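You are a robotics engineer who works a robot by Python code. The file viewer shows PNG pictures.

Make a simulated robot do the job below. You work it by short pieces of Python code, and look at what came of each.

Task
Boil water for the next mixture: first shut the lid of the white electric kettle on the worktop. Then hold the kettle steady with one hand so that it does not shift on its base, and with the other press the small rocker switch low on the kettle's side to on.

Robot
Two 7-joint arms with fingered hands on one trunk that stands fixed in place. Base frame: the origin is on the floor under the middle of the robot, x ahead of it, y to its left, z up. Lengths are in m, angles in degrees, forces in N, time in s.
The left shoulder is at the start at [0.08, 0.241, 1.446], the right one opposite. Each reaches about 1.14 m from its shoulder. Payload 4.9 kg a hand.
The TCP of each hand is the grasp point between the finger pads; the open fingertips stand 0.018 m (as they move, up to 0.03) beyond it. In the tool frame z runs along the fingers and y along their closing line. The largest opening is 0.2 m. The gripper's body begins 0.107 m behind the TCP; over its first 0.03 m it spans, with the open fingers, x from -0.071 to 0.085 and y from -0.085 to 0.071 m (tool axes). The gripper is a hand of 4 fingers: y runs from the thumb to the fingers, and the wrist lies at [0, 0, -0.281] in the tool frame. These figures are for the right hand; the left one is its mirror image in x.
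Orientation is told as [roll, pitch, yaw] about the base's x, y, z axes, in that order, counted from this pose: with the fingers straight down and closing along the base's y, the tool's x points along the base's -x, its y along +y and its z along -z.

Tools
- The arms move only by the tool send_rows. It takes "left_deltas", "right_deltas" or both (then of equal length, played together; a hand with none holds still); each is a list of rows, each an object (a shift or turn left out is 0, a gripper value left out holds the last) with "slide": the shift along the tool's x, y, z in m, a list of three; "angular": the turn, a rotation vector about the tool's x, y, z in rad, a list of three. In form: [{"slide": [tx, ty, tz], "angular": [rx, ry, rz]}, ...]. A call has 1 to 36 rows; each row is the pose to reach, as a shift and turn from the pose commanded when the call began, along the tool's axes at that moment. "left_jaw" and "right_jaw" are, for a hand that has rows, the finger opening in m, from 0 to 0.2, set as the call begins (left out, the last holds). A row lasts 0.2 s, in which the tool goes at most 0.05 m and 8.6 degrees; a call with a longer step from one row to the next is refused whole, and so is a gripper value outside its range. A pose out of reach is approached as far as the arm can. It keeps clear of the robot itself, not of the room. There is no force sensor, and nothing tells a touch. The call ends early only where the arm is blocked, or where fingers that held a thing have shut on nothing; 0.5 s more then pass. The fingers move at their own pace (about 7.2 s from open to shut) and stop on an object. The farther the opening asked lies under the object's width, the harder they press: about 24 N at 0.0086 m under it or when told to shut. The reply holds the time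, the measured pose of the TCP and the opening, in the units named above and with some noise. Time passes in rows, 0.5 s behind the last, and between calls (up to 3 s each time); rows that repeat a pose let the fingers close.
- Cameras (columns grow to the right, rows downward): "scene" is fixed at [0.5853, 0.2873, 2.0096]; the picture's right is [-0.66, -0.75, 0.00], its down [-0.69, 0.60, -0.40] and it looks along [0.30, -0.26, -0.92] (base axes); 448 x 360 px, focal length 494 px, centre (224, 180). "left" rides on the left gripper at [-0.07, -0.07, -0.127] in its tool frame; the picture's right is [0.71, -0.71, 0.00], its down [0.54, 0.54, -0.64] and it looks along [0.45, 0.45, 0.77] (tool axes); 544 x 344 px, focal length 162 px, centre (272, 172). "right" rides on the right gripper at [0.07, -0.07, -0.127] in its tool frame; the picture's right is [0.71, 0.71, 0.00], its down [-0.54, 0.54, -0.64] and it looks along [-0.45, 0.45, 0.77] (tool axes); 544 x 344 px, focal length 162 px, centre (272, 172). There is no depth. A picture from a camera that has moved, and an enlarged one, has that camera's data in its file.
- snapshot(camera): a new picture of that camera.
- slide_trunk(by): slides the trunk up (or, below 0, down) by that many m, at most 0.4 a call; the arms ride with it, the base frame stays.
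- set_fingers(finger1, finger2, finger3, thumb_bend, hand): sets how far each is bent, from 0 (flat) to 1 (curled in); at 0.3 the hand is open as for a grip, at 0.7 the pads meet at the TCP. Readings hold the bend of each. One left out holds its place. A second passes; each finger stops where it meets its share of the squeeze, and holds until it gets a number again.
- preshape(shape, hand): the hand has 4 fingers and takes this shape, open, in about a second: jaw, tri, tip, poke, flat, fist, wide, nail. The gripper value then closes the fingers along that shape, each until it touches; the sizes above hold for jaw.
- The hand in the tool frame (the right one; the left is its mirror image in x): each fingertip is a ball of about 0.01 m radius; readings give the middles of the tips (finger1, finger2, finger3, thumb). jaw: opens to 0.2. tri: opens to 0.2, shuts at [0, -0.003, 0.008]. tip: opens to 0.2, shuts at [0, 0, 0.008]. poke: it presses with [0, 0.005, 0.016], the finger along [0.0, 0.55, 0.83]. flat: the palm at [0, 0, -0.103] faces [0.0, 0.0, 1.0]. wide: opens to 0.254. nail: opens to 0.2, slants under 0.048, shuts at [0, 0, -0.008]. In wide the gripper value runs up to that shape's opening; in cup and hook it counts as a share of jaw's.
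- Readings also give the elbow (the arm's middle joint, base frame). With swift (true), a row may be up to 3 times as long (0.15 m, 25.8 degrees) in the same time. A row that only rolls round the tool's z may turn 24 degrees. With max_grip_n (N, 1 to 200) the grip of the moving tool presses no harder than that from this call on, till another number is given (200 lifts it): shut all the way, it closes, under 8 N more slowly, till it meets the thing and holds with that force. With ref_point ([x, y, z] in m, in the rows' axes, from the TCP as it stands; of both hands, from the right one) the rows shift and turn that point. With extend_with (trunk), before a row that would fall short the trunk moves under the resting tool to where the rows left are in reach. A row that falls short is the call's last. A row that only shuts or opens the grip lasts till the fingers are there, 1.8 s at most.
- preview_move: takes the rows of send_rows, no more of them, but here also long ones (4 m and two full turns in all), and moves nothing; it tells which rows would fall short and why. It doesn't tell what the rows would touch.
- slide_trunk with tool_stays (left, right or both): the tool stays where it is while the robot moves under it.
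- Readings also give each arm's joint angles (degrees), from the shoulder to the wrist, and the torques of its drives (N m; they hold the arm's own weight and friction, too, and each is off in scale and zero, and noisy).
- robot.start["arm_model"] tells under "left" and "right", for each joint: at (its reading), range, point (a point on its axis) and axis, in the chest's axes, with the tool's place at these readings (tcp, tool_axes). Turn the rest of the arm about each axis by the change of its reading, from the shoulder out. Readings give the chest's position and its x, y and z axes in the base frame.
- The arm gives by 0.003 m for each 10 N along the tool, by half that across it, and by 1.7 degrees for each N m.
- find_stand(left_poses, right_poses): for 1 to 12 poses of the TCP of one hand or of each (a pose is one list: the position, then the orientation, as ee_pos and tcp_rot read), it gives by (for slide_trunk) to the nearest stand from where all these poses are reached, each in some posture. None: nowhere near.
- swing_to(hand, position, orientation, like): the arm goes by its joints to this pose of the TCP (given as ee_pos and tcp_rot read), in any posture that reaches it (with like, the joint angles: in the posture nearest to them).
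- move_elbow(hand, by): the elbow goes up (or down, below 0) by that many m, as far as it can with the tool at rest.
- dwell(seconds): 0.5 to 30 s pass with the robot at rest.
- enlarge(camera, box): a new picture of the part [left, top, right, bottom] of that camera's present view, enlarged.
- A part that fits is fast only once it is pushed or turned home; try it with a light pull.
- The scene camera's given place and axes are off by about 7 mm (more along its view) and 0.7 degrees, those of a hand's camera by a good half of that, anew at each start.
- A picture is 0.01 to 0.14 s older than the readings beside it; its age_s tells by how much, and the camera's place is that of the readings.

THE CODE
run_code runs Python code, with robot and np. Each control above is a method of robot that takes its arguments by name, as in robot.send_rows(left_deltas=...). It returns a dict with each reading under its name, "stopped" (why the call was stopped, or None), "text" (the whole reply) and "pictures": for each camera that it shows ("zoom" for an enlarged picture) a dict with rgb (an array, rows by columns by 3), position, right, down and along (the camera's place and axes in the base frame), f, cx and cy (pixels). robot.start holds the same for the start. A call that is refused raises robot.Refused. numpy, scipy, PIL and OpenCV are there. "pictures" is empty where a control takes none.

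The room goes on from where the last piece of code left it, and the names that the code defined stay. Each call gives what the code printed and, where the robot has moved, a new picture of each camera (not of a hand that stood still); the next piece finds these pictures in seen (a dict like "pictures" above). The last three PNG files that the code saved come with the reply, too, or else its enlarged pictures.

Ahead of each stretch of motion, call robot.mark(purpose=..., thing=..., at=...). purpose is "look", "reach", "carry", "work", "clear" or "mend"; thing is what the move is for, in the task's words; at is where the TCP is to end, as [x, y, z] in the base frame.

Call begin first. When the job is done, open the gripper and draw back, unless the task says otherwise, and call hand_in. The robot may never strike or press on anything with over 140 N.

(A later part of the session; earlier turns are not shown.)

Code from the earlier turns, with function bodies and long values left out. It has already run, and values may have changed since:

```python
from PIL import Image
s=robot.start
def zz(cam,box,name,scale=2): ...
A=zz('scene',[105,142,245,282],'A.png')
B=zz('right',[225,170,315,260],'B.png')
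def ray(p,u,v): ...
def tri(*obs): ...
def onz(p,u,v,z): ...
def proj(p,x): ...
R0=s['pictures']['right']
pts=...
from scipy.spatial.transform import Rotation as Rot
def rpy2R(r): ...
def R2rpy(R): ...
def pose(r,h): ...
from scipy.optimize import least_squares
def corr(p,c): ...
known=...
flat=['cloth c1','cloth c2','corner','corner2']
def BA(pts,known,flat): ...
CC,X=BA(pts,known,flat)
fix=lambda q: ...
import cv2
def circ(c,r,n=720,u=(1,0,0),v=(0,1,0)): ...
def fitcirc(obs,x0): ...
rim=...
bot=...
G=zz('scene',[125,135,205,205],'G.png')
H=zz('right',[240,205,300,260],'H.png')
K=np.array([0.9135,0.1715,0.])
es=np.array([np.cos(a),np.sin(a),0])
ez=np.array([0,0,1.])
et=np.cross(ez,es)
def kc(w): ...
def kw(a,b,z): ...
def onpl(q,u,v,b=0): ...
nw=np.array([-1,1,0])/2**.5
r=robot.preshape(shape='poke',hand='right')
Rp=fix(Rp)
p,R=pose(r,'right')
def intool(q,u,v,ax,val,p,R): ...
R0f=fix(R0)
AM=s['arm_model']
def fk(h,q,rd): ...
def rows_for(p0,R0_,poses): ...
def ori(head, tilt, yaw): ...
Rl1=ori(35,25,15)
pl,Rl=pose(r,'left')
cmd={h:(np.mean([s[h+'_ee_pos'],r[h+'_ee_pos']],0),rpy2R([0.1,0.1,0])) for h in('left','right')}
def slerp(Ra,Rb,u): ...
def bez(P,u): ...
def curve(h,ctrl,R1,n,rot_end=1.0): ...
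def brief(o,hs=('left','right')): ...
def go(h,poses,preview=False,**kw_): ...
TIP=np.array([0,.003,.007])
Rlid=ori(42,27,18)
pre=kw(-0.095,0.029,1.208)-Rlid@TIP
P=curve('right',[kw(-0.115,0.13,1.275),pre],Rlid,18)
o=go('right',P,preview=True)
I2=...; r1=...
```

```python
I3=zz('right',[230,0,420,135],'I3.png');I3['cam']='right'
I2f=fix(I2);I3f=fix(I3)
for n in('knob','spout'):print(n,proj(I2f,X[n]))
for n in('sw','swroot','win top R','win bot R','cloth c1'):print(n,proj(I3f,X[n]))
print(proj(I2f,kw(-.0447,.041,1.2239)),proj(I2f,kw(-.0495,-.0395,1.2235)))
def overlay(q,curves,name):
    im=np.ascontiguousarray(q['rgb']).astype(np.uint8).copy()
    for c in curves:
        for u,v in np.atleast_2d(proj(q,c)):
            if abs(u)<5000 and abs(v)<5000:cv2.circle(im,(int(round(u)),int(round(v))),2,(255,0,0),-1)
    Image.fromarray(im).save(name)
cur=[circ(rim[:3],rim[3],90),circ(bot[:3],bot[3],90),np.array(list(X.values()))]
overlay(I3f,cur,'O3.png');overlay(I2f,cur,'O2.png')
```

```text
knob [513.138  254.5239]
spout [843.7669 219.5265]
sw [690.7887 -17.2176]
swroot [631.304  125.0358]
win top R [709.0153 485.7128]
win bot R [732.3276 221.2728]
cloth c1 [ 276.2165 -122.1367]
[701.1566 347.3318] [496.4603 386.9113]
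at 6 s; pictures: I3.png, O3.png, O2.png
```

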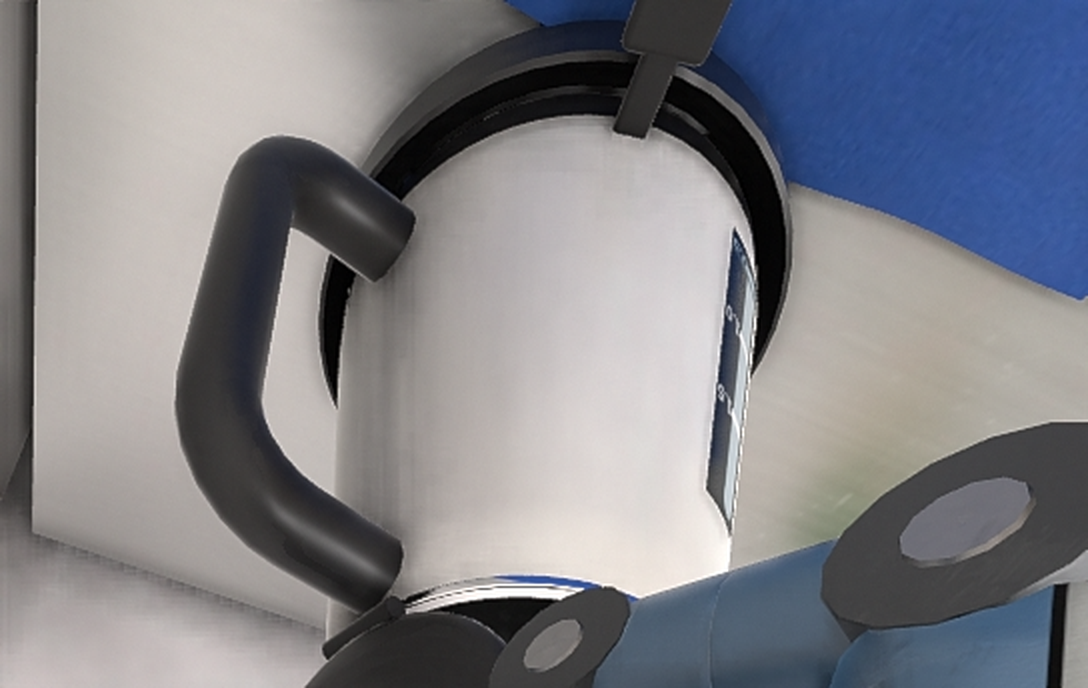

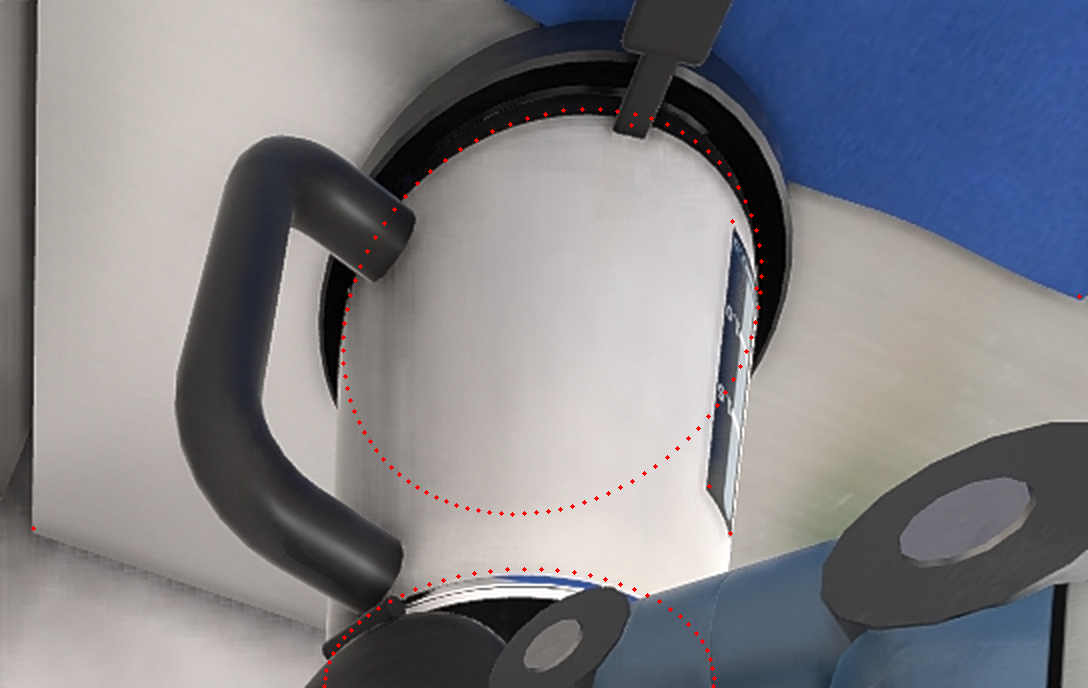

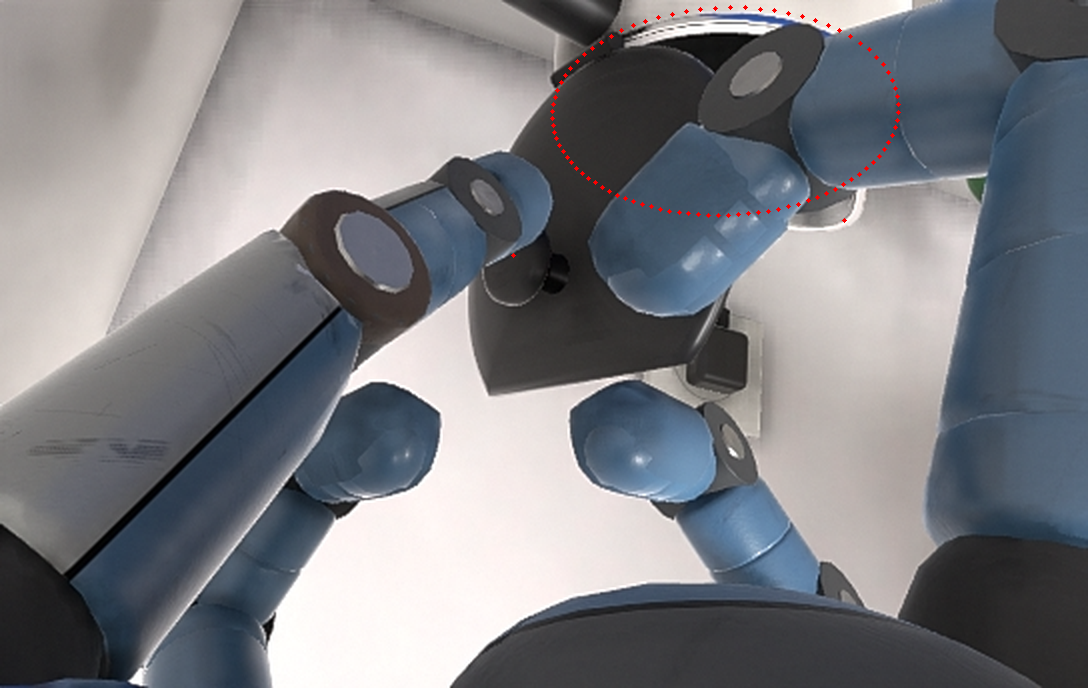

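```python
pts['swroot']=pts['swroot'][:2]+((I3,629,135),)
pts['win top R']=pts['win top R'][:2]+((I3,707,490),)
pts['win top L']=pts['win top L'][:2]+((I3,730,536),)
pts['win bot R']=pts['win bot R'][:2]+((I3,732,228),)
pts['corner']=pts['corner'][:2]+((I3,33,532),)
pts['knob']=((G,464,200),(H,350,473),(I2,516,265))
pts['swc1']=((A,622,411),(B,521,86),(I3,622,51));pts['swc4']=((A,626,468),(B,565,82),(I3,703,66))
pts['swc2']=((A,686,407),(B,515,49));pts['swc3']=((A,691,463),(B,558,45))
pts['near']=((H,493,508),(I2,694,360));pts['far']=((H,386,630),(I2,490,394))
pts['hinge']=((H,420,222),(I3,394,606))
known2=known+[(pose(r1,'right')[0]+pose(r1,'right')[1]@np.array(t),(I2,u,v),8) for t,(u,v) in zip(r1['right_fingertips'][1:3],[(617,428),(391,430)])]
CC,X=BA(pts,known2,flat)
Af,Bf,I3f=fix(A),fix(B),fix(I3)
rim=fitcirc([(Af,[(180,330),(190,281),(225,230),(280,191),(340,176),(503,320),(497,365),(470,413),(430,449)]),(Bf,[(575,366),(520,372),(630,376),(575,487),(530,482),(485,391)]),(I3f,[(430,589),(470,578),(520,574),(570,577),(615,588)])],[.9,.165,1.11,.065])
bot=fitcirc([(Af,[(400,648),(330,636),(270,598),(480,630),(540,580),(575,510)]),(Bf,[(580,97),(520,103),(480,125),(640,112),(680,148)]),(I3f,[(440,163),(520,121),(580,113),(690,148),(735,200)])],[.9,.165,.93,.075])
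for n in X:print(n,X[n],kc(X[n]),np.round(tri(*[(fix(q),u,v) for q,u,v in pts[n]])[1],4))
```

```text
cost 14.889745027115517 n 142
[[ 0.0006  0.0014 -0.0027 -0.0079  0.0031 -0.0035]
 [ 0.0011  0.0048  0.     -0.0084 -0.0007 -0.0048]
 [ 0.      0.      0.     -0.      0.      0.    ]]
[0.914  0.1724 1.1218 0.0602] 0.0023647274039096944
[0.9111 0.1705 0.9477 0.0798] 0.00208423877357837
sw [0.8463 0.0798 0.9529] [-0.0528  0.1007  0.9529] [0.0003 0.0003]
swroot [0.8659 0.1067 0.9534] [-0.0373  0.0713  0.9534] [0.0007 0.0004 0.0005]
spout [0.8787 0.2447 1.1227] [ 0.081  -0.001   1.1227] [0.0001 0.0001]
knob [0.9461 0.1064 1.2045] [-0.0728 -0.0007  1.2045] [0.0002 0.0004 0.0003]
win top L [0.8467 0.1677 1.0724] [0.026  0.0616 1.0724] [0.0004 0.0008 0.0009]
win top R [0.8515 0.1463 1.0743] [0.0046 0.0667 1.0743] [0.0008 0.0009 0.0006]
win bot L [0.8335 0.167  0.9631] [0.0312 0.0738 0.9631] [0.0001 0.0001]
win bot R [0.8394 0.1411 0.9642] [0.0053 0.0799 0.9642] [0.0002 0.     0.0001]
cloth c1 [0.9528 0.016  0.9168] [-0.157   0.0331  0.9168] [0.0001 0.0001]
cloth c2 [0.7266 0.2456 0.9173] [0.1488 0.1352 0.9173] [0.0002 0.0002]
cloth c3 [ 0.7184 -0.2072  0.9179] [-0.2542  0.3418  0.9179] [0.0006 0.0006]
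corner [1.2173 0.1802 0.9176] [-0.1259 -0.2767  0.9176] [0.0002 0.0003 0.0003]
corner2 [ 0.7855 -0.2515  0.9169] [-0.3236  0.3011  0.9169] [0.0002 0.0002]
rail [ 0.7168 -0.2599  1.1797] [-0.3009  0.3664  1.1797] [0. 0.]
railbase [ 0.7517 -0.3209  1.1792] [-0.371   0.362   1.1792] [0.001 0.001]
swc1 [0.8647 0.0841 0.9551] [-0.057   0.0822  0.9551] [0.0002 0.0009 0.001 ]
swc4 [0.8443 0.0983 0.9536] [-0.0353  0.0943  0.9536] [0.0002 0.0003 0.0004]
swc2 [0.8478 0.0607 0.952 ] [-0.0706  0.1078  0.952 ] [0.0005 0.0005]
swc3 [0.8272 0.0757 0.9527] [-0.0481  0.1197  0.9527] [0.0003 0.0003]
near [0.8991 0.1202 1.2277] [-0.0398  0.0355  1.2277] [0.0012 0.0012]
far [0.9734 0.147  1.2287] [-0.0483 -0.043   1.2287] [0.0001 0.0001]
hinge [0.9274 0.1101 1.1267] [-0.0613  0.0145  1.1267] [0.0004 0.0004]
at 6 s; pictures: none, as the robot has not moved
```

```python
TIP=np.array([0,0,.0073])
def arcpt(a,rad=0.086):
    a=np.radians(a);return kw(-0.061+rad*np.cos(a),0.030,1.127+rad*np.sin(a))-Rlid@TIP
t0=kc(cmd['right'][0]+Rlid@TIP);a0=np.degrees(np.arctan2(t0[2]-1.127,t0[0]+.061));r0=np.hypot(t0[2]-1.127,t0[0]+.061);print(t0,a0,r0)
n=16;P=[]
for i in range(1,n+1):
    u=(1-np.cos(np.pi*i/n))/2;P.append((arcpt(a0+(14-a0)*u,r0+(0.085-r0)*min(1,u*3)),Rlid))
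robot.mark(purpose='work',thing='lid of the kettle',at=P[-1][0].tolist())
r2=go('right',P)
J1=zz('scene',[105,142,245,282],'J1.png');J1['cam']='scene'
J2=zz('right',[160,80,400,232],'J2.png');J2['cam']='right'
```

```text
[-0.0979  0.0292  1.2072] 114.7107491040652 0.0882607960144815
t 10.0 stopped None chest [0.0076, -0.0, 1.446]
  right ee_pos [0.8742, 0.1778, 1.1552]
  right tcp_rot [11.9, -24.3, 15.4]
  right grip_width 0.0
  right fingertips [[0.034, 0.0002, -0.0389], [-0.0002, 0.0342, -0.0387], [-0.0342, -0.0003, -0.0396], [-0.0003, -0.0003, 0.0073]]
  right joint angles [5.4, 84.0, -85.3, 65.2, 73.9, -65.9, -46.9]
  right joint torques [-0.66, 39.61, 14.81, 0.19, -0.19, 1.3, 0.27]
  right elbow [0.5282, -0.2419, 1.4036]
  err [-0.0004  0.0024  0.0011] rot [0.1142 0.2421 0.0301] elbow-wall 0.21513029944865802
at 10 s; pictures: scene, right, J1.png, J2.png
```

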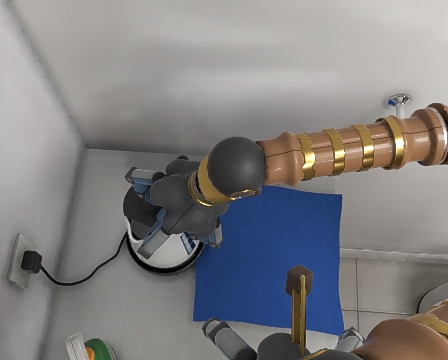

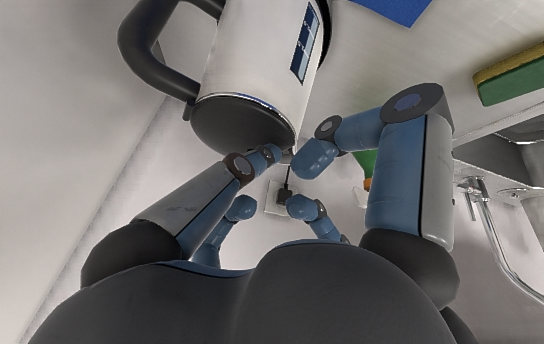

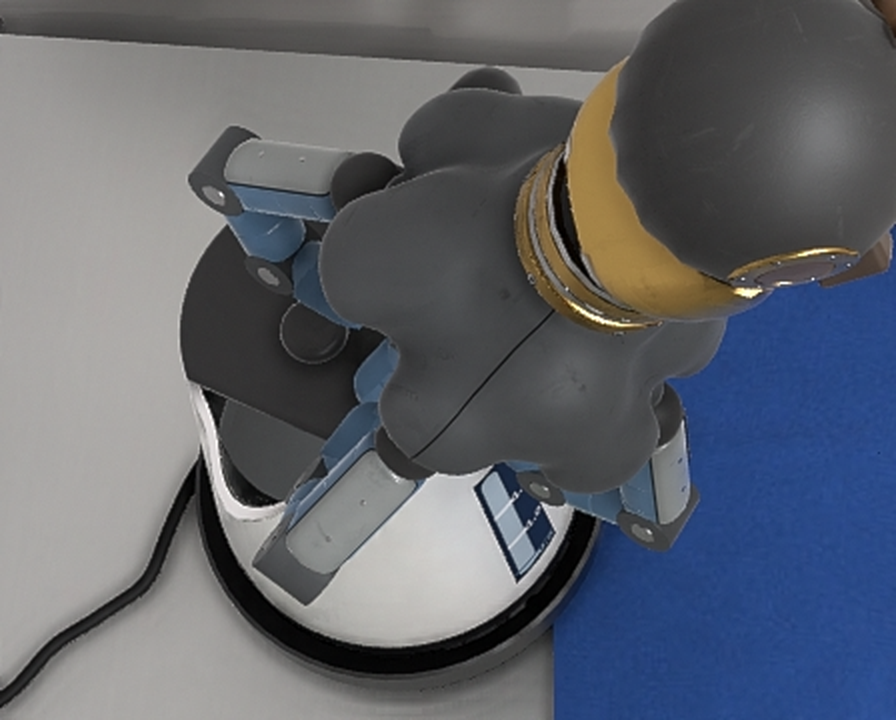

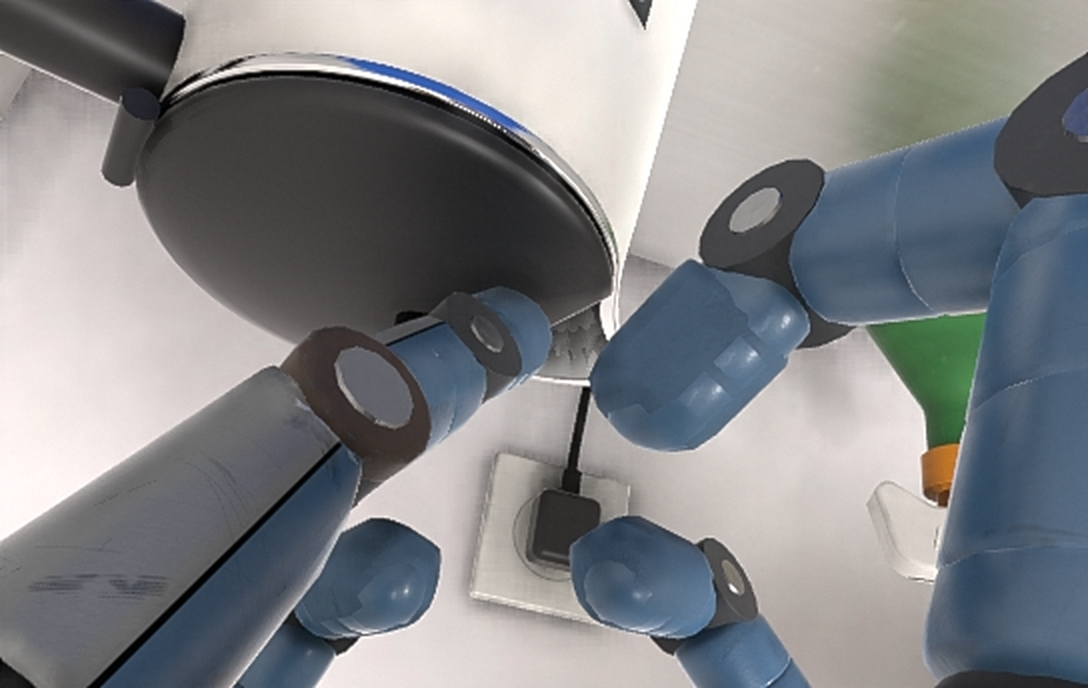

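```python
J1f,J2f=fix(J1),fix(J2)
print('knob',kc(onpl(J1f,314,331,-0.0007)))
for z in(1.122,1.126,1.13):
    print(z,'far',kc(onz(J1f,187,378,z)),'near',kc(onz(J2f,612,294,z)),'knob',kc(onz(J1f,314,331,z+.026)))
print('hinge',tri((J2f,139,102),(fix(I3),394,606),(fix(H),420,222)))
print('win top L',tri((J2f,643,28),(fix(A),474,487),(fix(B),650,301)))
overlay(J2f,[circ(rim[:3],rim[3],120)],'O2.png')
J3=zz('right',[235,90,315,160],'J3.png');J3['cam']='right'
J4=zz('right',[130,0,370,152],'J4.png');J4['cam']='right'
```

```text
knob [ 0.0153 -0.0007  1.1519]
1.122 far [ 0.042  -0.0441  1.122 ] near [0.0515 0.0323 1.122 ] knob [ 0.0143 -0.0018  1.148 ]
1.126 far [ 0.0429 -0.0428  1.126 ] near [0.0479 0.0369 1.126 ] knob [ 0.0154 -0.0007  1.152 ]
1.13 far [ 0.0438 -0.0415  1.13  ] near [0.0443 0.0415 1.13  ] knob [0.0164 0.0005 1.156 ]
hinge (array([0.9279, 0.1112, 1.1258]), [0.000643261400501513, 0.0002136226203811773, 0.0007772121653967142])
win top L (array([0.8466, 0.1684, 1.0736]), [0.0008356816049825541, 0.0003055317960819305, 0.0007665428618537539])
at 10 s; pictures: O2.png, J3.png, J4.png
```

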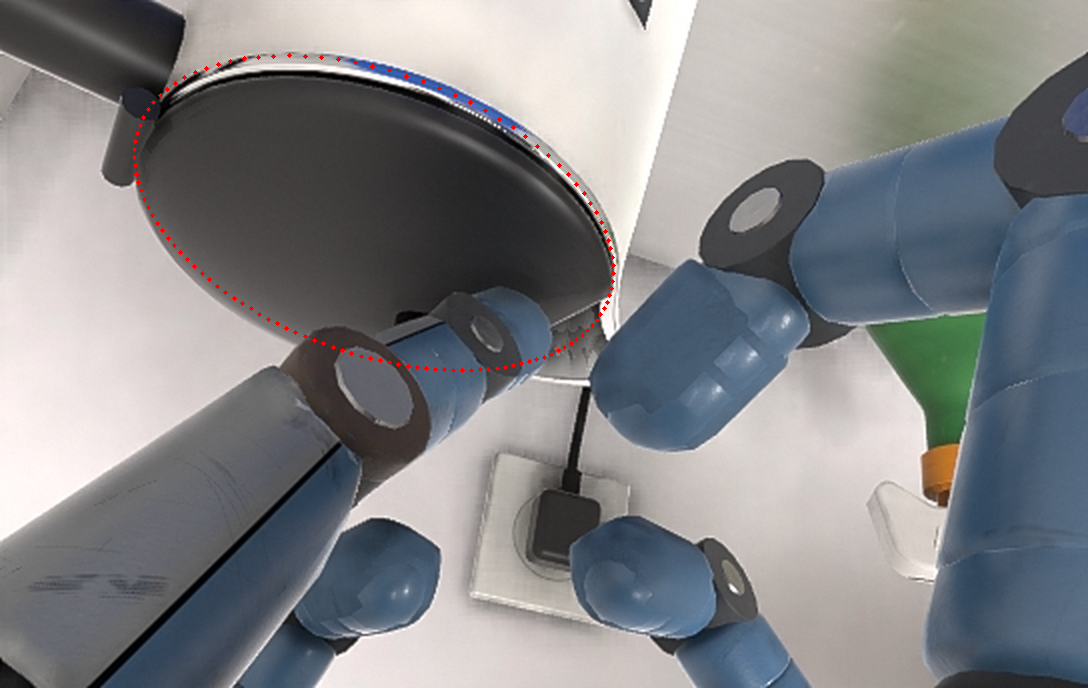

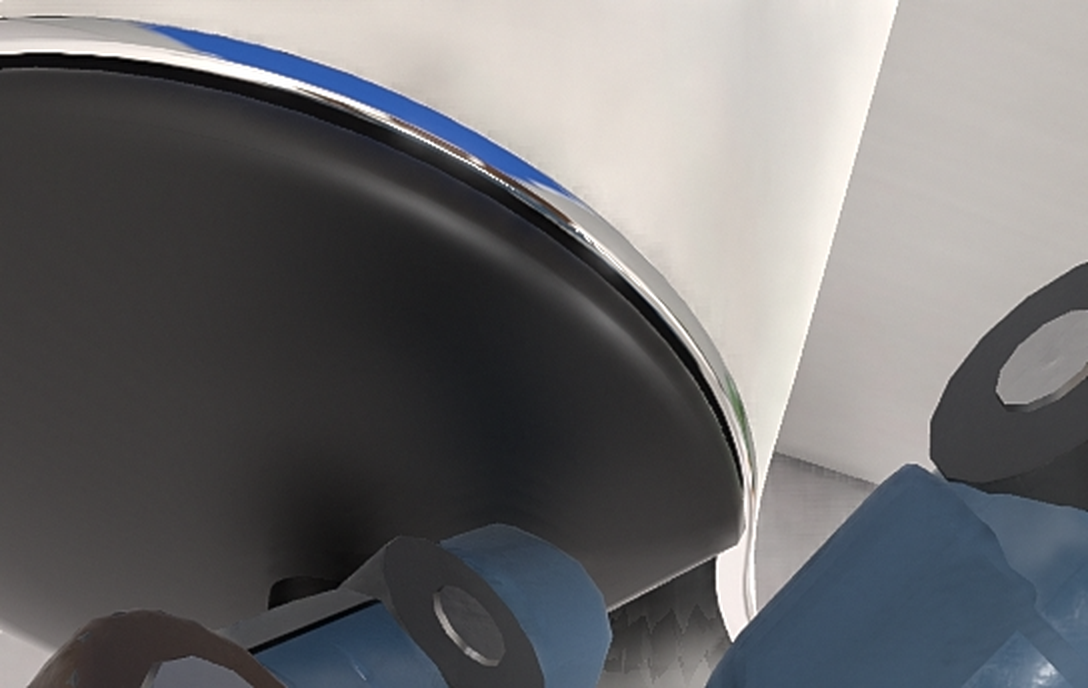

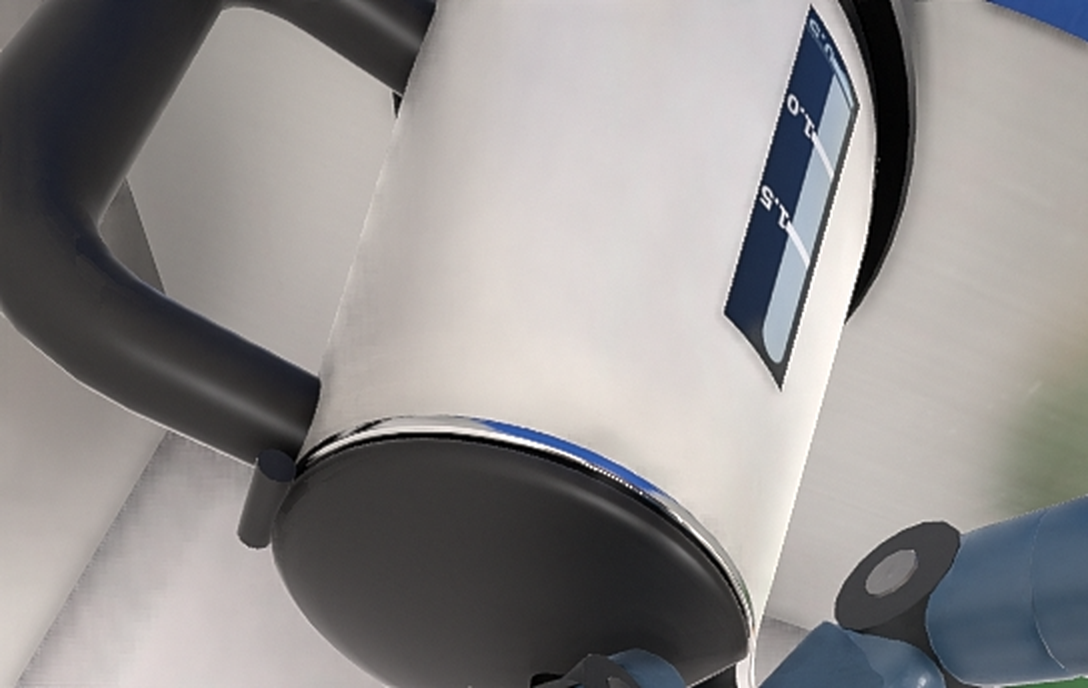

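```python
p0=cmd['right'][0]
P=[(p0-ez*d,Rlid) for d in(.002,.0045,.006)]
robot.mark(purpose='work',thing='lid of the kettle',at=P[-1][0].tolist())
r3=go('right',P)
K1=zz('scene',[105,142,245,282],'K1.png');K1['cam']='scene'
K3=zz('right',[235,90,315,160],'K3.png');K3['cam']='right'
```

```text
t 11.0 stopped None chest [0.0072, -0.0001, 1.4461]
  right ee_pos [0.8738, 0.177, 1.1497]
  right tcp_rot [11.9, -24.3, 15.4]
  right grip_width 0.0
  right fingertips [[0.034, 0.0002, -0.0389], [-0.0002, 0.0342, -0.0387], [-0.0342, -0.0003, -0.0396], [-0.0002, 0.0006, 0.0064]]
  right joint angles [5.5, 83.5, -85.4, 65.2, 73.5, -65.6, -46.9]
  right joint torques [-0.99, 37.41, 13.74, -0.45, -0.06, 1.14, 0.28]
  right elbow [0.5236, -0.2412, 1.3999]
  err [-0.0008  0.0016  0.0016] rot [0.1142 0.2421 0.0301] elbow-wall 0.2188779653889467
at 11 s; pictures: scene, right, K1.png, K3.png
```

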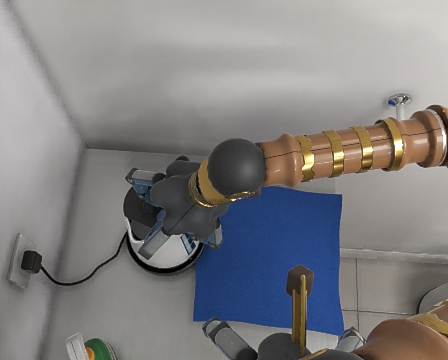

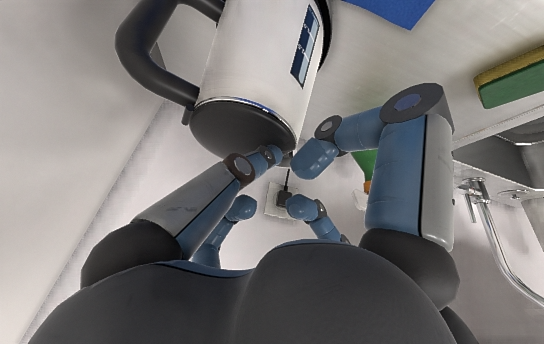

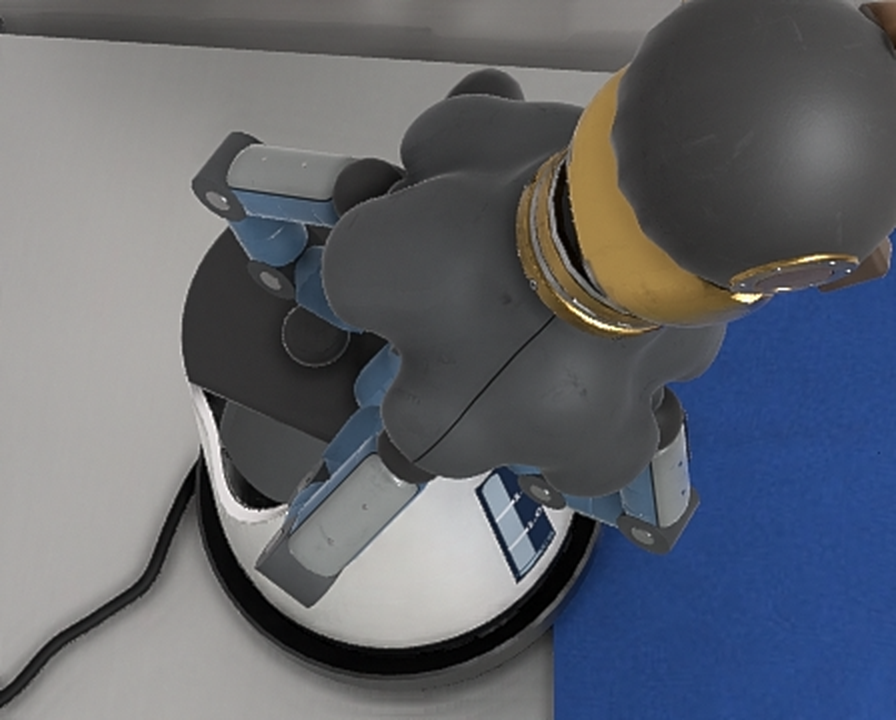

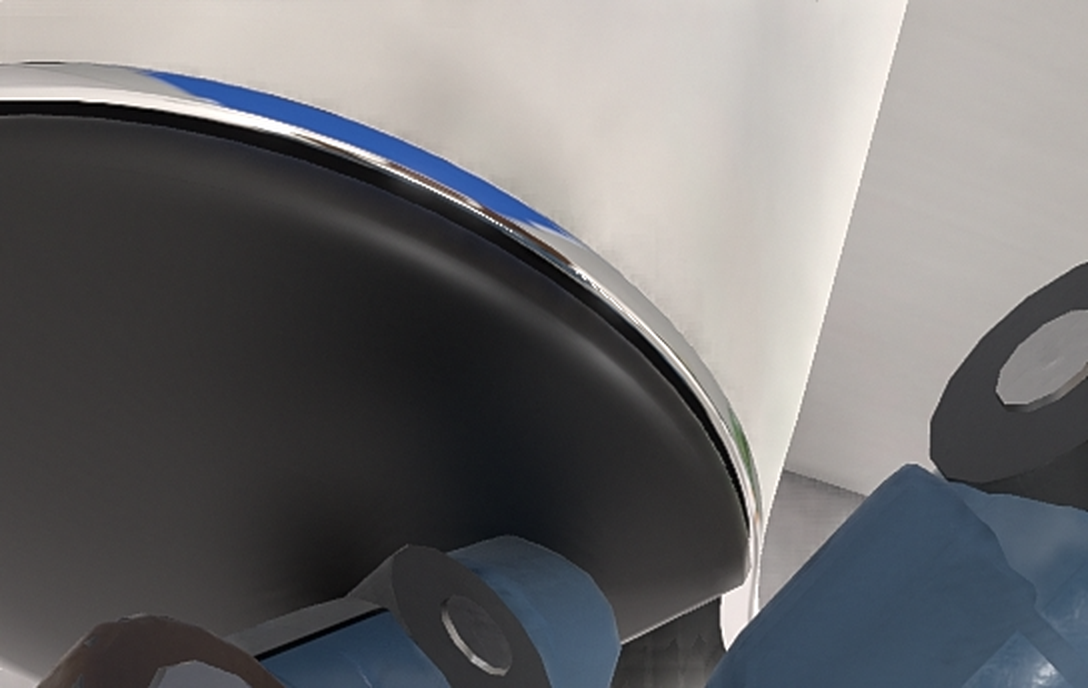

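```python
def seg(a,b,r,n=5):return [(np.array(a)*(1-u)+np.array(b)*u,r) for u in np.linspace(0,1,n)]
def finger(d,J):
    d=np.array(d,float);Q=[np.array([d[0]*a,d[1]*a,z]) for a,z in J];o=[]
    for a,b in zip(Q[:-1],Q[1:]):o+=seg(a,b,.015)
    return o
dirs=[(1,0),(0,1),(-1,0),(0,-1)]
def body(sx):
    o=[(np.array([.05*np.cos(t),.05*np.sin(t),-.135]),.03) for t in np.linspace(0,2*np.pi,12)]
    return o+seg([0,0,-.16],[0,0,-.281],.05)+seg([sx*.07,-.07,-.127],[sx*.03,-.03,-.2],.022)
POKE=body(1)+sum([finger(d,[(.055,-.108),(.09,-.058),(.06,-.03),(.034,-.039)]) for d in dirs[:3]],[])+finger(dirs[3],[(.055,-.108),(.037,-.058),(.013,-.024),(0.002,.003)])
def JAW(rt):return body(-1)+sum([finger(d,[(.055,-.108),(.09,-.058),(max(rt,.088),-.022),(rt,.015)]) for d in dirs],[])
def world(M,p,R):return np.array([p+R@c for c,_ in M]),np.array([x for _,x in M])
def clear(a,b):return (np.linalg.norm(a[0][:,None]-b[0][None],axis=2)-a[1][:,None]-b[1][None]).min()
KC=np.array([0.9135,0.172,0])
hand_=seg(kw(-.06,0,1.105),kw(-.115,0,1.10),.014)+seg(kw(-.12,0,1.1),kw(-.12,0,.98),.014,9)+seg(kw(-.12,0,.98),kw(-.075,0,.975),.014)
HW=(np.array([c for c,_ in hand_]),np.array([x for _,x in hand_]))
def kclear(a):
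    c,x=a;rr=np.hypot(*(c[:,:2]-KC[:2]).T);dr=rr-(0.06+0.115*np.clip(1.122-c[:,2],0,.2));dz=c[:,2]-1.132
    return min((np.where((dr>0)&(dz>0),np.hypot(dr,dz),np.maximum(dr,dz))-x).min(),clear(a,HW))
Rhold=ori(0,0,-17);phold=KC+ez*1.10
SW=np.mean([X['swc%d'%i] for i in(1,2,3,4)],0);eo=(SW-KC)*[1,1,0];eo/=np.linalg.norm(eo);print(SW,eo)
for head,tilt,yaw in[(40,38,85),(40,42,85),(40,38,70),(35,40,75),(45,40,85),(40,35,60),(40,35,100)]:
    Rs=ori(head,tilt,yaw);w=world(POKE,SW+eo*.003+ez*.0-Rs@TIP,Rs);w2=world(POKE,SW+eo*.003+ez*.035-Rs@TIP,Rs)
    print(head,tilt,yaw,'table',round((w[0][:,2]-w[1]).min()-.918,3),'kettle',round(kclear(w),3),'left',round(clear(w2,world(JAW(.075),phold,Rhold)),3),round(clear(w2,world(JAW(.092),phold,Rhold)),3),'wall',round(((w[0]-K)@nw+.235-w[1]).min(),3),Rs@[0,.5,.86])
```

```text
[0.846  0.0797 0.9534] [-0.5902 -0.8073  0.    ]
40 38 85 table 0.024 kettle 0.016 left 0.039 0.034 wall 0.104 [-0.0351  0.4321 -0.8954]
40 42 85 table 0.02 kettle 0.02 left 0.045 0.038 wall 0.105 [ 0.0123  0.4718 -0.8757]
40 38 70 table 0.018 kettle 0.009 left 0.031 0.034 wall 0.109 [-0.0237  0.5454 -0.8316]
35 40 75 table 0.019 kettle 0.012 left 0.037 0.038 wall 0.114 [ 0.0315  0.4896 -0.8654]
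45 40 85 table 0.019 kettle 0.019 left 0.045 0.036 wall 0.097 [-0.054   0.4876 -0.8654]
40 35 60 table 0.019 kettle -0.0 left 0.016 0.02 wall 0.116 [-0.0315  0.587  -0.8026]
40 35 100 table 0.021 kettle 0.024 left 0.037 0.023 wall 0.105 [-0.0545  0.2806 -0.9528]
at 11 s; pictures: none, as the robot has not moved
```

```python
Rs=ori(40,40,85)
p0=cmd['right'][0]
pend=SW+eo*.02+ez*.06-Rs@TIP
PR=curve('right',[p0+ez*.05+et*.03,SW+eo*.06+et*.03+ez*.22,pend],Rs,19)
N=31;PR=PR+[PR[-1]]*(N-len(PR))
def curve_len(h,ctrl,R1,n,rot_end=.7):
    p0,Ra=cmd[h];U=np.linspace(0,1,400);Q=np.array([bez([p0]+list(ctrl),u) for u in U]);L=np.r_[0,np.cumsum(np.linalg.norm(np.diff(Q,axis=0),axis=1))];L/=L[-1]
    return [(bez([p0]+list(ctrl),np.interp((1-np.cos(np.pi*i/n))/2,L,U)),slerp(Ra,R1,(1-np.cos(np.pi*min(1,i/n/rot_end)))/2)) for i in range(1,n+1)]
PL=curve_len('left',[KC+[-.08,.03,1.36],KC+[0,0,1.29],KC+[0,0,1.22],KC+ez*1.125],Rhold,26)
PL=[cmd['left']]*(N-len(PL))+PL
for i,(a,b) in enumerate(zip(PL,PR)):
    wl=world(JAW(.097),*a);wr=world(POKE,*b)
    print(i,a[0],b[0],'LR %.3f Lk %.3f Rk %.3f wall %.3f'%(clear(wl,wr),kclear(wl),kclear(wr),((wr[0]-K)@nw+.235-wr[1]).min()))
o=robot.preview_move(left_deltas=rows_for(*cmd['left'],PL),right_deltas=rows_for(*cmd['right'],PR));print(o['text'])
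```

```text
0 [0.5309 0.2529 1.4284] [0.8741 0.1751 1.1491] LR 0.158 Lk 0.353 Rk -0.001 wall 0.190
1 [0.5309 0.2529 1.4284] [0.8724 0.174  1.152 ] LR 0.156 Lk 0.353 Rk 0.002 wall 0.192
2 [0.5309 0.2529 1.4284] [0.8694 0.1716 1.1563] LR 0.155 Lk 0.353 Rk 0.006 wall 0.192
3 [0.5309 0.2529 1.4284] [0.8651 0.1672 1.1613] LR 0.154 Lk 0.353 Rk 0.011 wall 0.193
4 [0.5309 0.2529 1.4284] [0.8593 0.1601 1.1662] LR 0.154 Lk 0.353 Rk 0.016 wall 0.192
5 [0.5328 0.2525 1.4279] [0.8524 0.1499 1.1699] LR 0.156 Lk 0.351 Rk 0.020 wall 0.191
6 [0.5386 0.2515 1.4266] [0.8445 0.1369 1.1714] LR 0.156 Lk 0.346 Rk 0.025 wall 0.184
7 [0.5481 0.2499 1.4244] [0.8363 0.1216 1.1698] LR 0.146 Lk 0.338 Rk 0.032 wall 0.173
8 [0.5613 0.2477 1.4213] [0.8284 0.1052 1.1644] LR 0.138 Lk 0.328 Rk 0.040 wall 0.161
9 [0.5778 0.2448 1.4173] [0.8218 0.0892 1.1549] LR 0.133 Lk 0.314 Rk 0.050 wall 0.148
10 [0.5974 0.2414 1.4123] [0.8169 0.0751 1.1413] LR 0.131 Lk 0.299 Rk 0.060 wall 0.137
11 [0.6199 0.2373 1.4063] [0.8143 0.064  1.1242] LR 0.131 Lk 0.282 Rk 0.061 wall 0.127
12 [0.6447 0.2328 1.3993] [0.8141 0.0567 1.1046] LR 0.133 Lk 0.264 Rk 0.057 wall 0.118
13 [0.6716 0.2277 1.3912] [0.8159 0.0532 1.0838] LR 0.136 Lk 0.246 Rk 0.055 wall 0.112
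14 [0.7    0.2222 1.3819] [0.8193 0.0529 1.0635] LR 0.137 Lk 0.228 Rk 0.055 wall 0.107
15 [0.7294 0.2163 1.3712] [0.8233 0.0548 1.0455] LR 0.138 Lk 0.212 Rk 0.051 wall 0.104
16 [0.7593 0.2101 1.3591] [0.827  0.0575 1.0312] LR 0.138 Lk 0.197 Rk 0.046 wall 0.103
17 [0.7888 0.2037 1.3453] [0.8297 0.0597 1.0221] LR 0.136 Lk 0.183 Rk 0.043 wall 0.102
18 [0.8174 0.1973 1.3296] [0.8306 0.0605 1.019 ] LR 0.130 Lk 0.168 Rk 0.041 wall 0.102
19 [0.844  0.191  1.3114] [0.8306 0.0605 1.019 ] LR 0.115 Lk 0.149 Rk 0.041 wall 0.102
20 [0.8673 0.1851 1.2907] [0.8306 0.0605 1.019 ] LR 0.100 Lk 0.129 Rk 0.041 wall 0.102
21 [0.8861 0.1801 1.2674] [0.8306 0.0605 1.019 ] LR 0.086 Lk 0.106 Rk 0.041 wall 0.102
22 [0.8993 0.1764 1.2424] [0.8306 0.0605 1.019 ] LR 0.074 Lk 0.083 Rk 0.041 wall 0.102
23 [0.9071 0.1741 1.2175] [0.8306 0.0605 1.019 ] LR 0.065 Lk 0.062 Rk 0.041 wall 0.102
24 [0.911  0.1728 1.1943] [0.8306 0.0605 1.019 ] LR 0.060 Lk 0.043 Rk 0.041 wall 0.102
25 [0.9127 0.1723 1.1738] [0.8306 0.0605 1.019 ] LR 0.058 Lk 0.030 Rk 0.041 wall 0.102
26 [0.9133 0.1721 1.1566] [0.8306 0.0605 1.019 ] LR 0.059 Lk 0.023 Rk 0.041 wall 0.102
27 [0.9135 0.172  1.1429] [0.8306 0.0605 1.019 ] LR 0.055 Lk 0.022 Rk 0.041 wall 0.102
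28 [0.9135 0.172  1.133 ] [0.8306 0.0605 1.019 ] LR 0.051 Lk 0.022 Rk 0.041 wall 0.102
29 [0.9135 0.172  1.127 ] [0.8306 0.0605 1.019 ] LR 0.048 Lk 0.021 Rk 0.041 wall 0.102
30 [0.9135 0.172  1.125 ] [0.8306 0.0605 1.019 ] LR 0.047 Lk 0.021 Rk 0.041 wall 0.102
every row is in reach
left fingertips at the last pose, as now bent (base frame): [[1.017, 0.139, 1.118], [0.944, 0.277, 1.118], [0.807, 0.204, 1.118], [0.88, 0.067, 1.118]]
right fingertips at the last pose, as now bent (base frame): [[0.812, 0.015, 1.034], [0.782, 0.052, 1.033], [0.809, 0.075, 1.065], [0.832, 0.064, 1.014]]
at 11 s; pictures: scene
```

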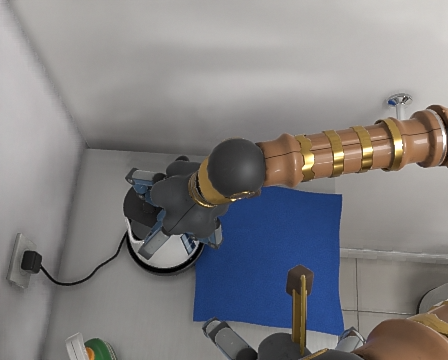

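```python
def go2(PL,PR,**k):
    o=robot.send_rows(left_deltas=rows_for(*cmd['left'],PL),right_deltas=rows_for(*cmd['right'],PR),**k)
    if o['stopped']:
        print(o['text'])
        for h in cmd:cmd[h]=pose(o,h)
    else:cmd['left']=PL[-1];cmd['right']=PR[-1]
    brief(o);return o
robot.mark(purpose='reach',thing='kettle',at=PL[-1][0].tolist())
r4=go2(PL,PR,left_jaw=0.17)
M1=zz('scene',[80,100,280,280],'M1.png');M1['cam']='scene'
M2=zz('right',[130,60,410,270],'M2.png');M2['cam']='right'
M3=zz('left',[110,40,434,290],'M3.png');M3['cam']='left'
```

```text
t 18.4 stopped None chest [0.009, -0.0017, 1.4466]
  left ee_pos [0.9119, 0.1716, 1.1271]
  left tcp_rot [0.1, -0.2, -16.9]
  left grip_width 0.1694
  left fingertips [[-0.0947, -0.0004, 0.008], [0.0004, 0.0946, 0.0076], [0.0951, 0.0002, 0.0086], [0.0008, -0.0952, 0.0084]]
  left joint angles [-26.7, 87.9, 91.1, 45.6, -89.0, -87.2, 54.1]
  left joint torques [1.63, 30.87, -10.49, -0.17, 0.03, -0.17, -0.11]
  left elbow [0.4967, 0.0772, 1.4311]
  err [-0.0016 -0.0004  0.0021] rot [ 0.0373 -0.2205  0.1002] elbow-wall 0.4630419369326616
  right ee_pos [0.8303, 0.062, 1.0194]
  right tcp_rot [-30.7, -26.8, 92.5]
  right grip_width 0.0
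  right fingertips [[0.034, 0.0002, -0.0389], [-0.0002, 0.0342, -0.0387], [-0.0342, -0.0003, -0.0396], [0.0002, 0.0001, 0.0079]]
  right joint angles [26.6, 79.4, -105.3, 90.4, 52.4, -41.3, -93.6]
  right joint torques [-0.69, 32.66, 17.12, 0.74, -0.55, 1.43, 0.33]
  right elbow [0.4899, -0.4008, 1.352]
  err [-0.0003  0.0015  0.0004] rot [-0.2331 -0.0263 -0.0544] elbow-wall 0.12985322163756036
at 18 s; pictures: scene, right, left, M1.png, M2.png, M3.png
```

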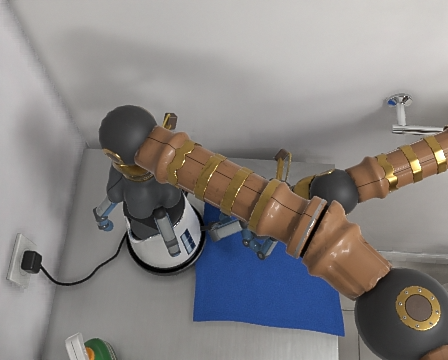

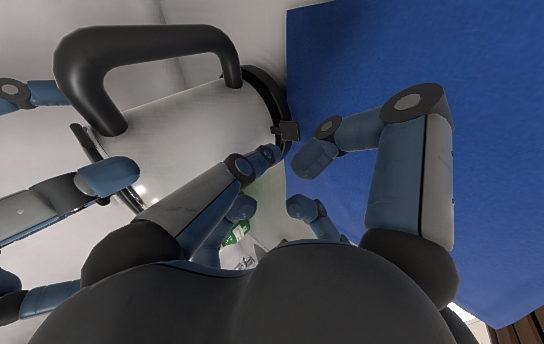

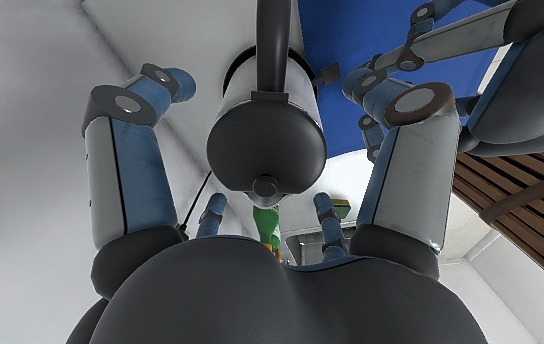

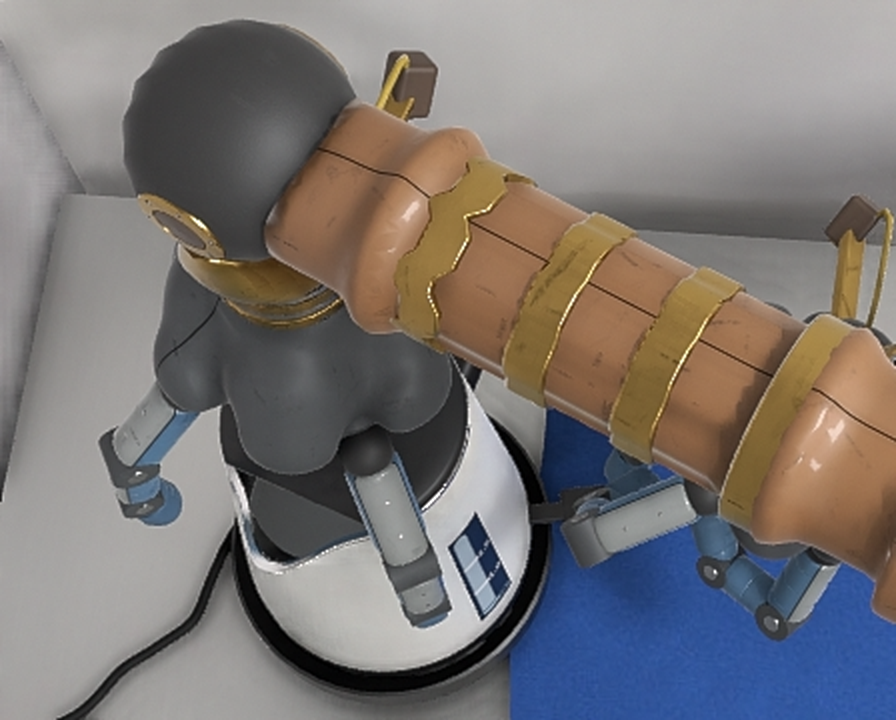

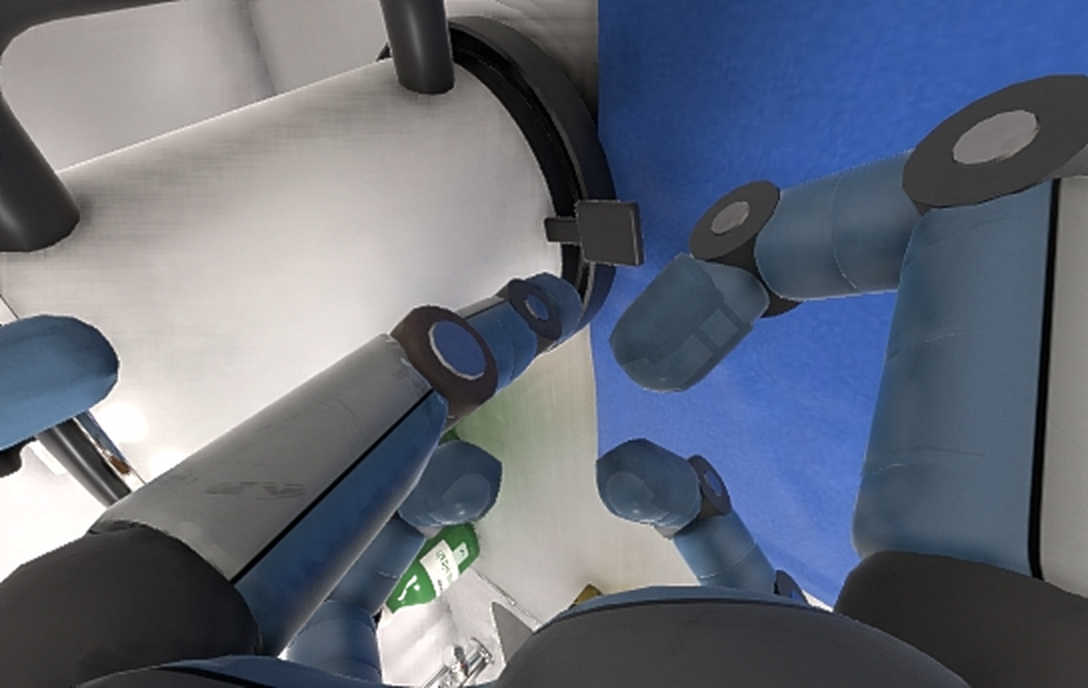

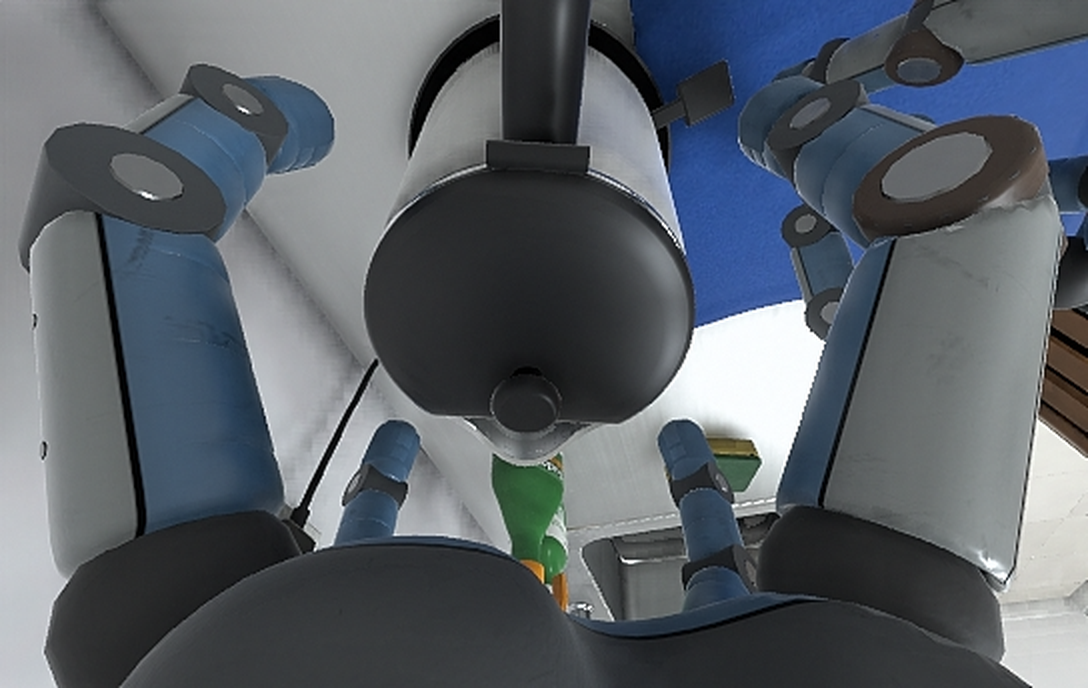

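```python
base_pts=dict(pts)
def add(n,*o):pts[n]=base_pts.get(n,())+tuple(o)
add('swc1',(M2,577,201),(M3,677,83));add('swc2',(M2,635,203),(M3,725,60));add('swc3',(M2,638,265),(M3,735,104));add('swc4',(M2,582,260),(M3,690,126))
add('swroot',(M2,546,229));add('spout',(M3,528,461));add('hinge',(M3,589,158),(J2,139,102));add('knob2',(J1,314,331),(M3,526,402))
add('win top L',(J4,781,390));add('win top R',(J4,724,315));add('win bot L',(J4,860,103));add('win bot R',(J4,811,4))
pl,Rl=pose(r4,'left');pr,Rr=pose(r4,'right');ft=np.array(r4['left_fingertips'])
known3=known2+[(pl+Rl@ft[0],(M3,288,124),6),(pl+Rl@ft[1],(M3,396,443),3),(pl+Rl@ft[2],(M3,680,443),3),(pl+Rl@ft[3],(M3,786,124),6),(pl+Rl@ft[3],(M2,70,364),8)]
CC,X=BA(pts,known3,flat)
for n in X:print(n,X[n],np.round(tri(*[(fix(q),u,v) for q,u,v in pts[n]])[1],4))
Af,Bf,I3f,M3f,J4f=fix(A),fix(B),fix(I3),fix(M3),fix(J4)
rim=fitcirc([(Af,[(180,330),(190,281),(225,230),(280,191),(340,176),(503,320),(497,365),(470,413),(430,449)]),(Bf,[(575,366),(520,372),(630,376),(575,487),(530,482),(485,391)]),(I3f,[(430,589),(470,578),(520,574),(570,577),(615,588)])],[.9,.165,1.11,.065])
E_=[(364,300),(372,258),(400,216),(450,180),(375,357),(400,393),(694,310),(686,262),(660,221),(615,186),(682,360),(655,398)]
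for z in(1.122,1.126,1.13):
    W=np.array([onz(M3f,u,v,z)[:2] for u,v in E_]);o=least_squares(lambda x:np.hypot(*(W-x[:2]).T)-x[2],[.91,.17,.06]);print(z,o.x,np.abs(o.fun).max())
print(pl,[proj(M3f,pl+Rl@t) for t in ft])
print(proj(fix(M2),pr+Rr@TIP))
```

```text
cost 39.405166758784205 n 188
[[ 0.0023  0.001  -0.0049 -0.009  -0.001  -0.0053]
 [ 0.0005  0.006   0.0017 -0.0084  0.0014 -0.0067]
 [-0.0001  0.0021  0.0006 -0.003   0.01    0.0015]]
sw [0.8475 0.0823 0.9519] [0.0002 0.0002]
swroot [0.8671 0.1086 0.9525] [0.0009 0.0003 0.0004 0.0003]
spout [0.8792 0.2463 1.1202] [0.0005 0.001  0.0012]
knob [0.9476 0.1088 1.2045] [0.0002 0.0006 0.0007]
win top L [0.8476 0.1718 1.0709] [0.0002 0.0009 0.0009 0.0008]
win top R [0.8525 0.1493 1.0726] [0.0007 0.001  0.0006 0.0004]
win bot L [0.8331 0.1685 0.9632] [0.0006 0.0002 0.0009]
win bot R [0.8397 0.1429 0.9632] [0.0006 0.0004 0.0003 0.001 ]
cloth c1 [0.9545 0.0188 0.9153] [0.0002 0.0002]
cloth c2 [0.7272 0.2482 0.9159] [0.0003 0.0003]
cloth c3 [ 0.7201 -0.2054  0.9168] [0.0005 0.0005]
corner [1.2204 0.1839 0.9159] [0.0001 0.0007 0.0006]
corner2 [ 0.7876 -0.2496  0.9154] [0.0001 0.0001]
rail [ 0.7181 -0.2583  1.1798] [0.0001 0.0001]
railbase [ 0.7531 -0.319   1.1792] [0.0009 0.0009]
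swc1 [0.8664 0.0868 0.9505] [0.0007 0.0006 0.0009 0.0007 0.0008]
swc4 [0.8457 0.1004 0.953 ] [0.0005 0.0006 0.0007 0.0007 0.0003]
swc2 [0.8497 0.0644 0.9495] [0.001  0.0003 0.0001 0.0009]
swc3 [0.8298 0.0784 0.9518] [0.0007 0.0007 0.001  0.0001]
near [0.9006 0.1231 1.2276] [0.0016 0.0016]
far [0.975  0.1498 1.2287] [0.0004 0.0004]
hinge [0.9286 0.1127 1.1261] [0.0005 0.0004 0.0001 0.0002]
knob2 [0.9097 0.1869 1.1462] [0.0003 0.0003]
[0.915  0.175  1.121  0.0603] 0.00236881909474871
1.122 [0.9135 0.1777 0.0608] 0.0007803496517340344
1.126 [0.9148 0.175  0.059 ] 0.0007570586570849747
1.13 [0.9161 0.1723 0.0572] 0.0007337665216351763
[0.9119 0.1716 1.1271] [array([298.3666, 120.8941]), array([398.4621, 441.6703]), array([682.6089, 439.322 ]), array([784.8367, 124.7639])]
[549.1729 309.8435]
at 18 s; pictures: none, as the robot has not moved
```

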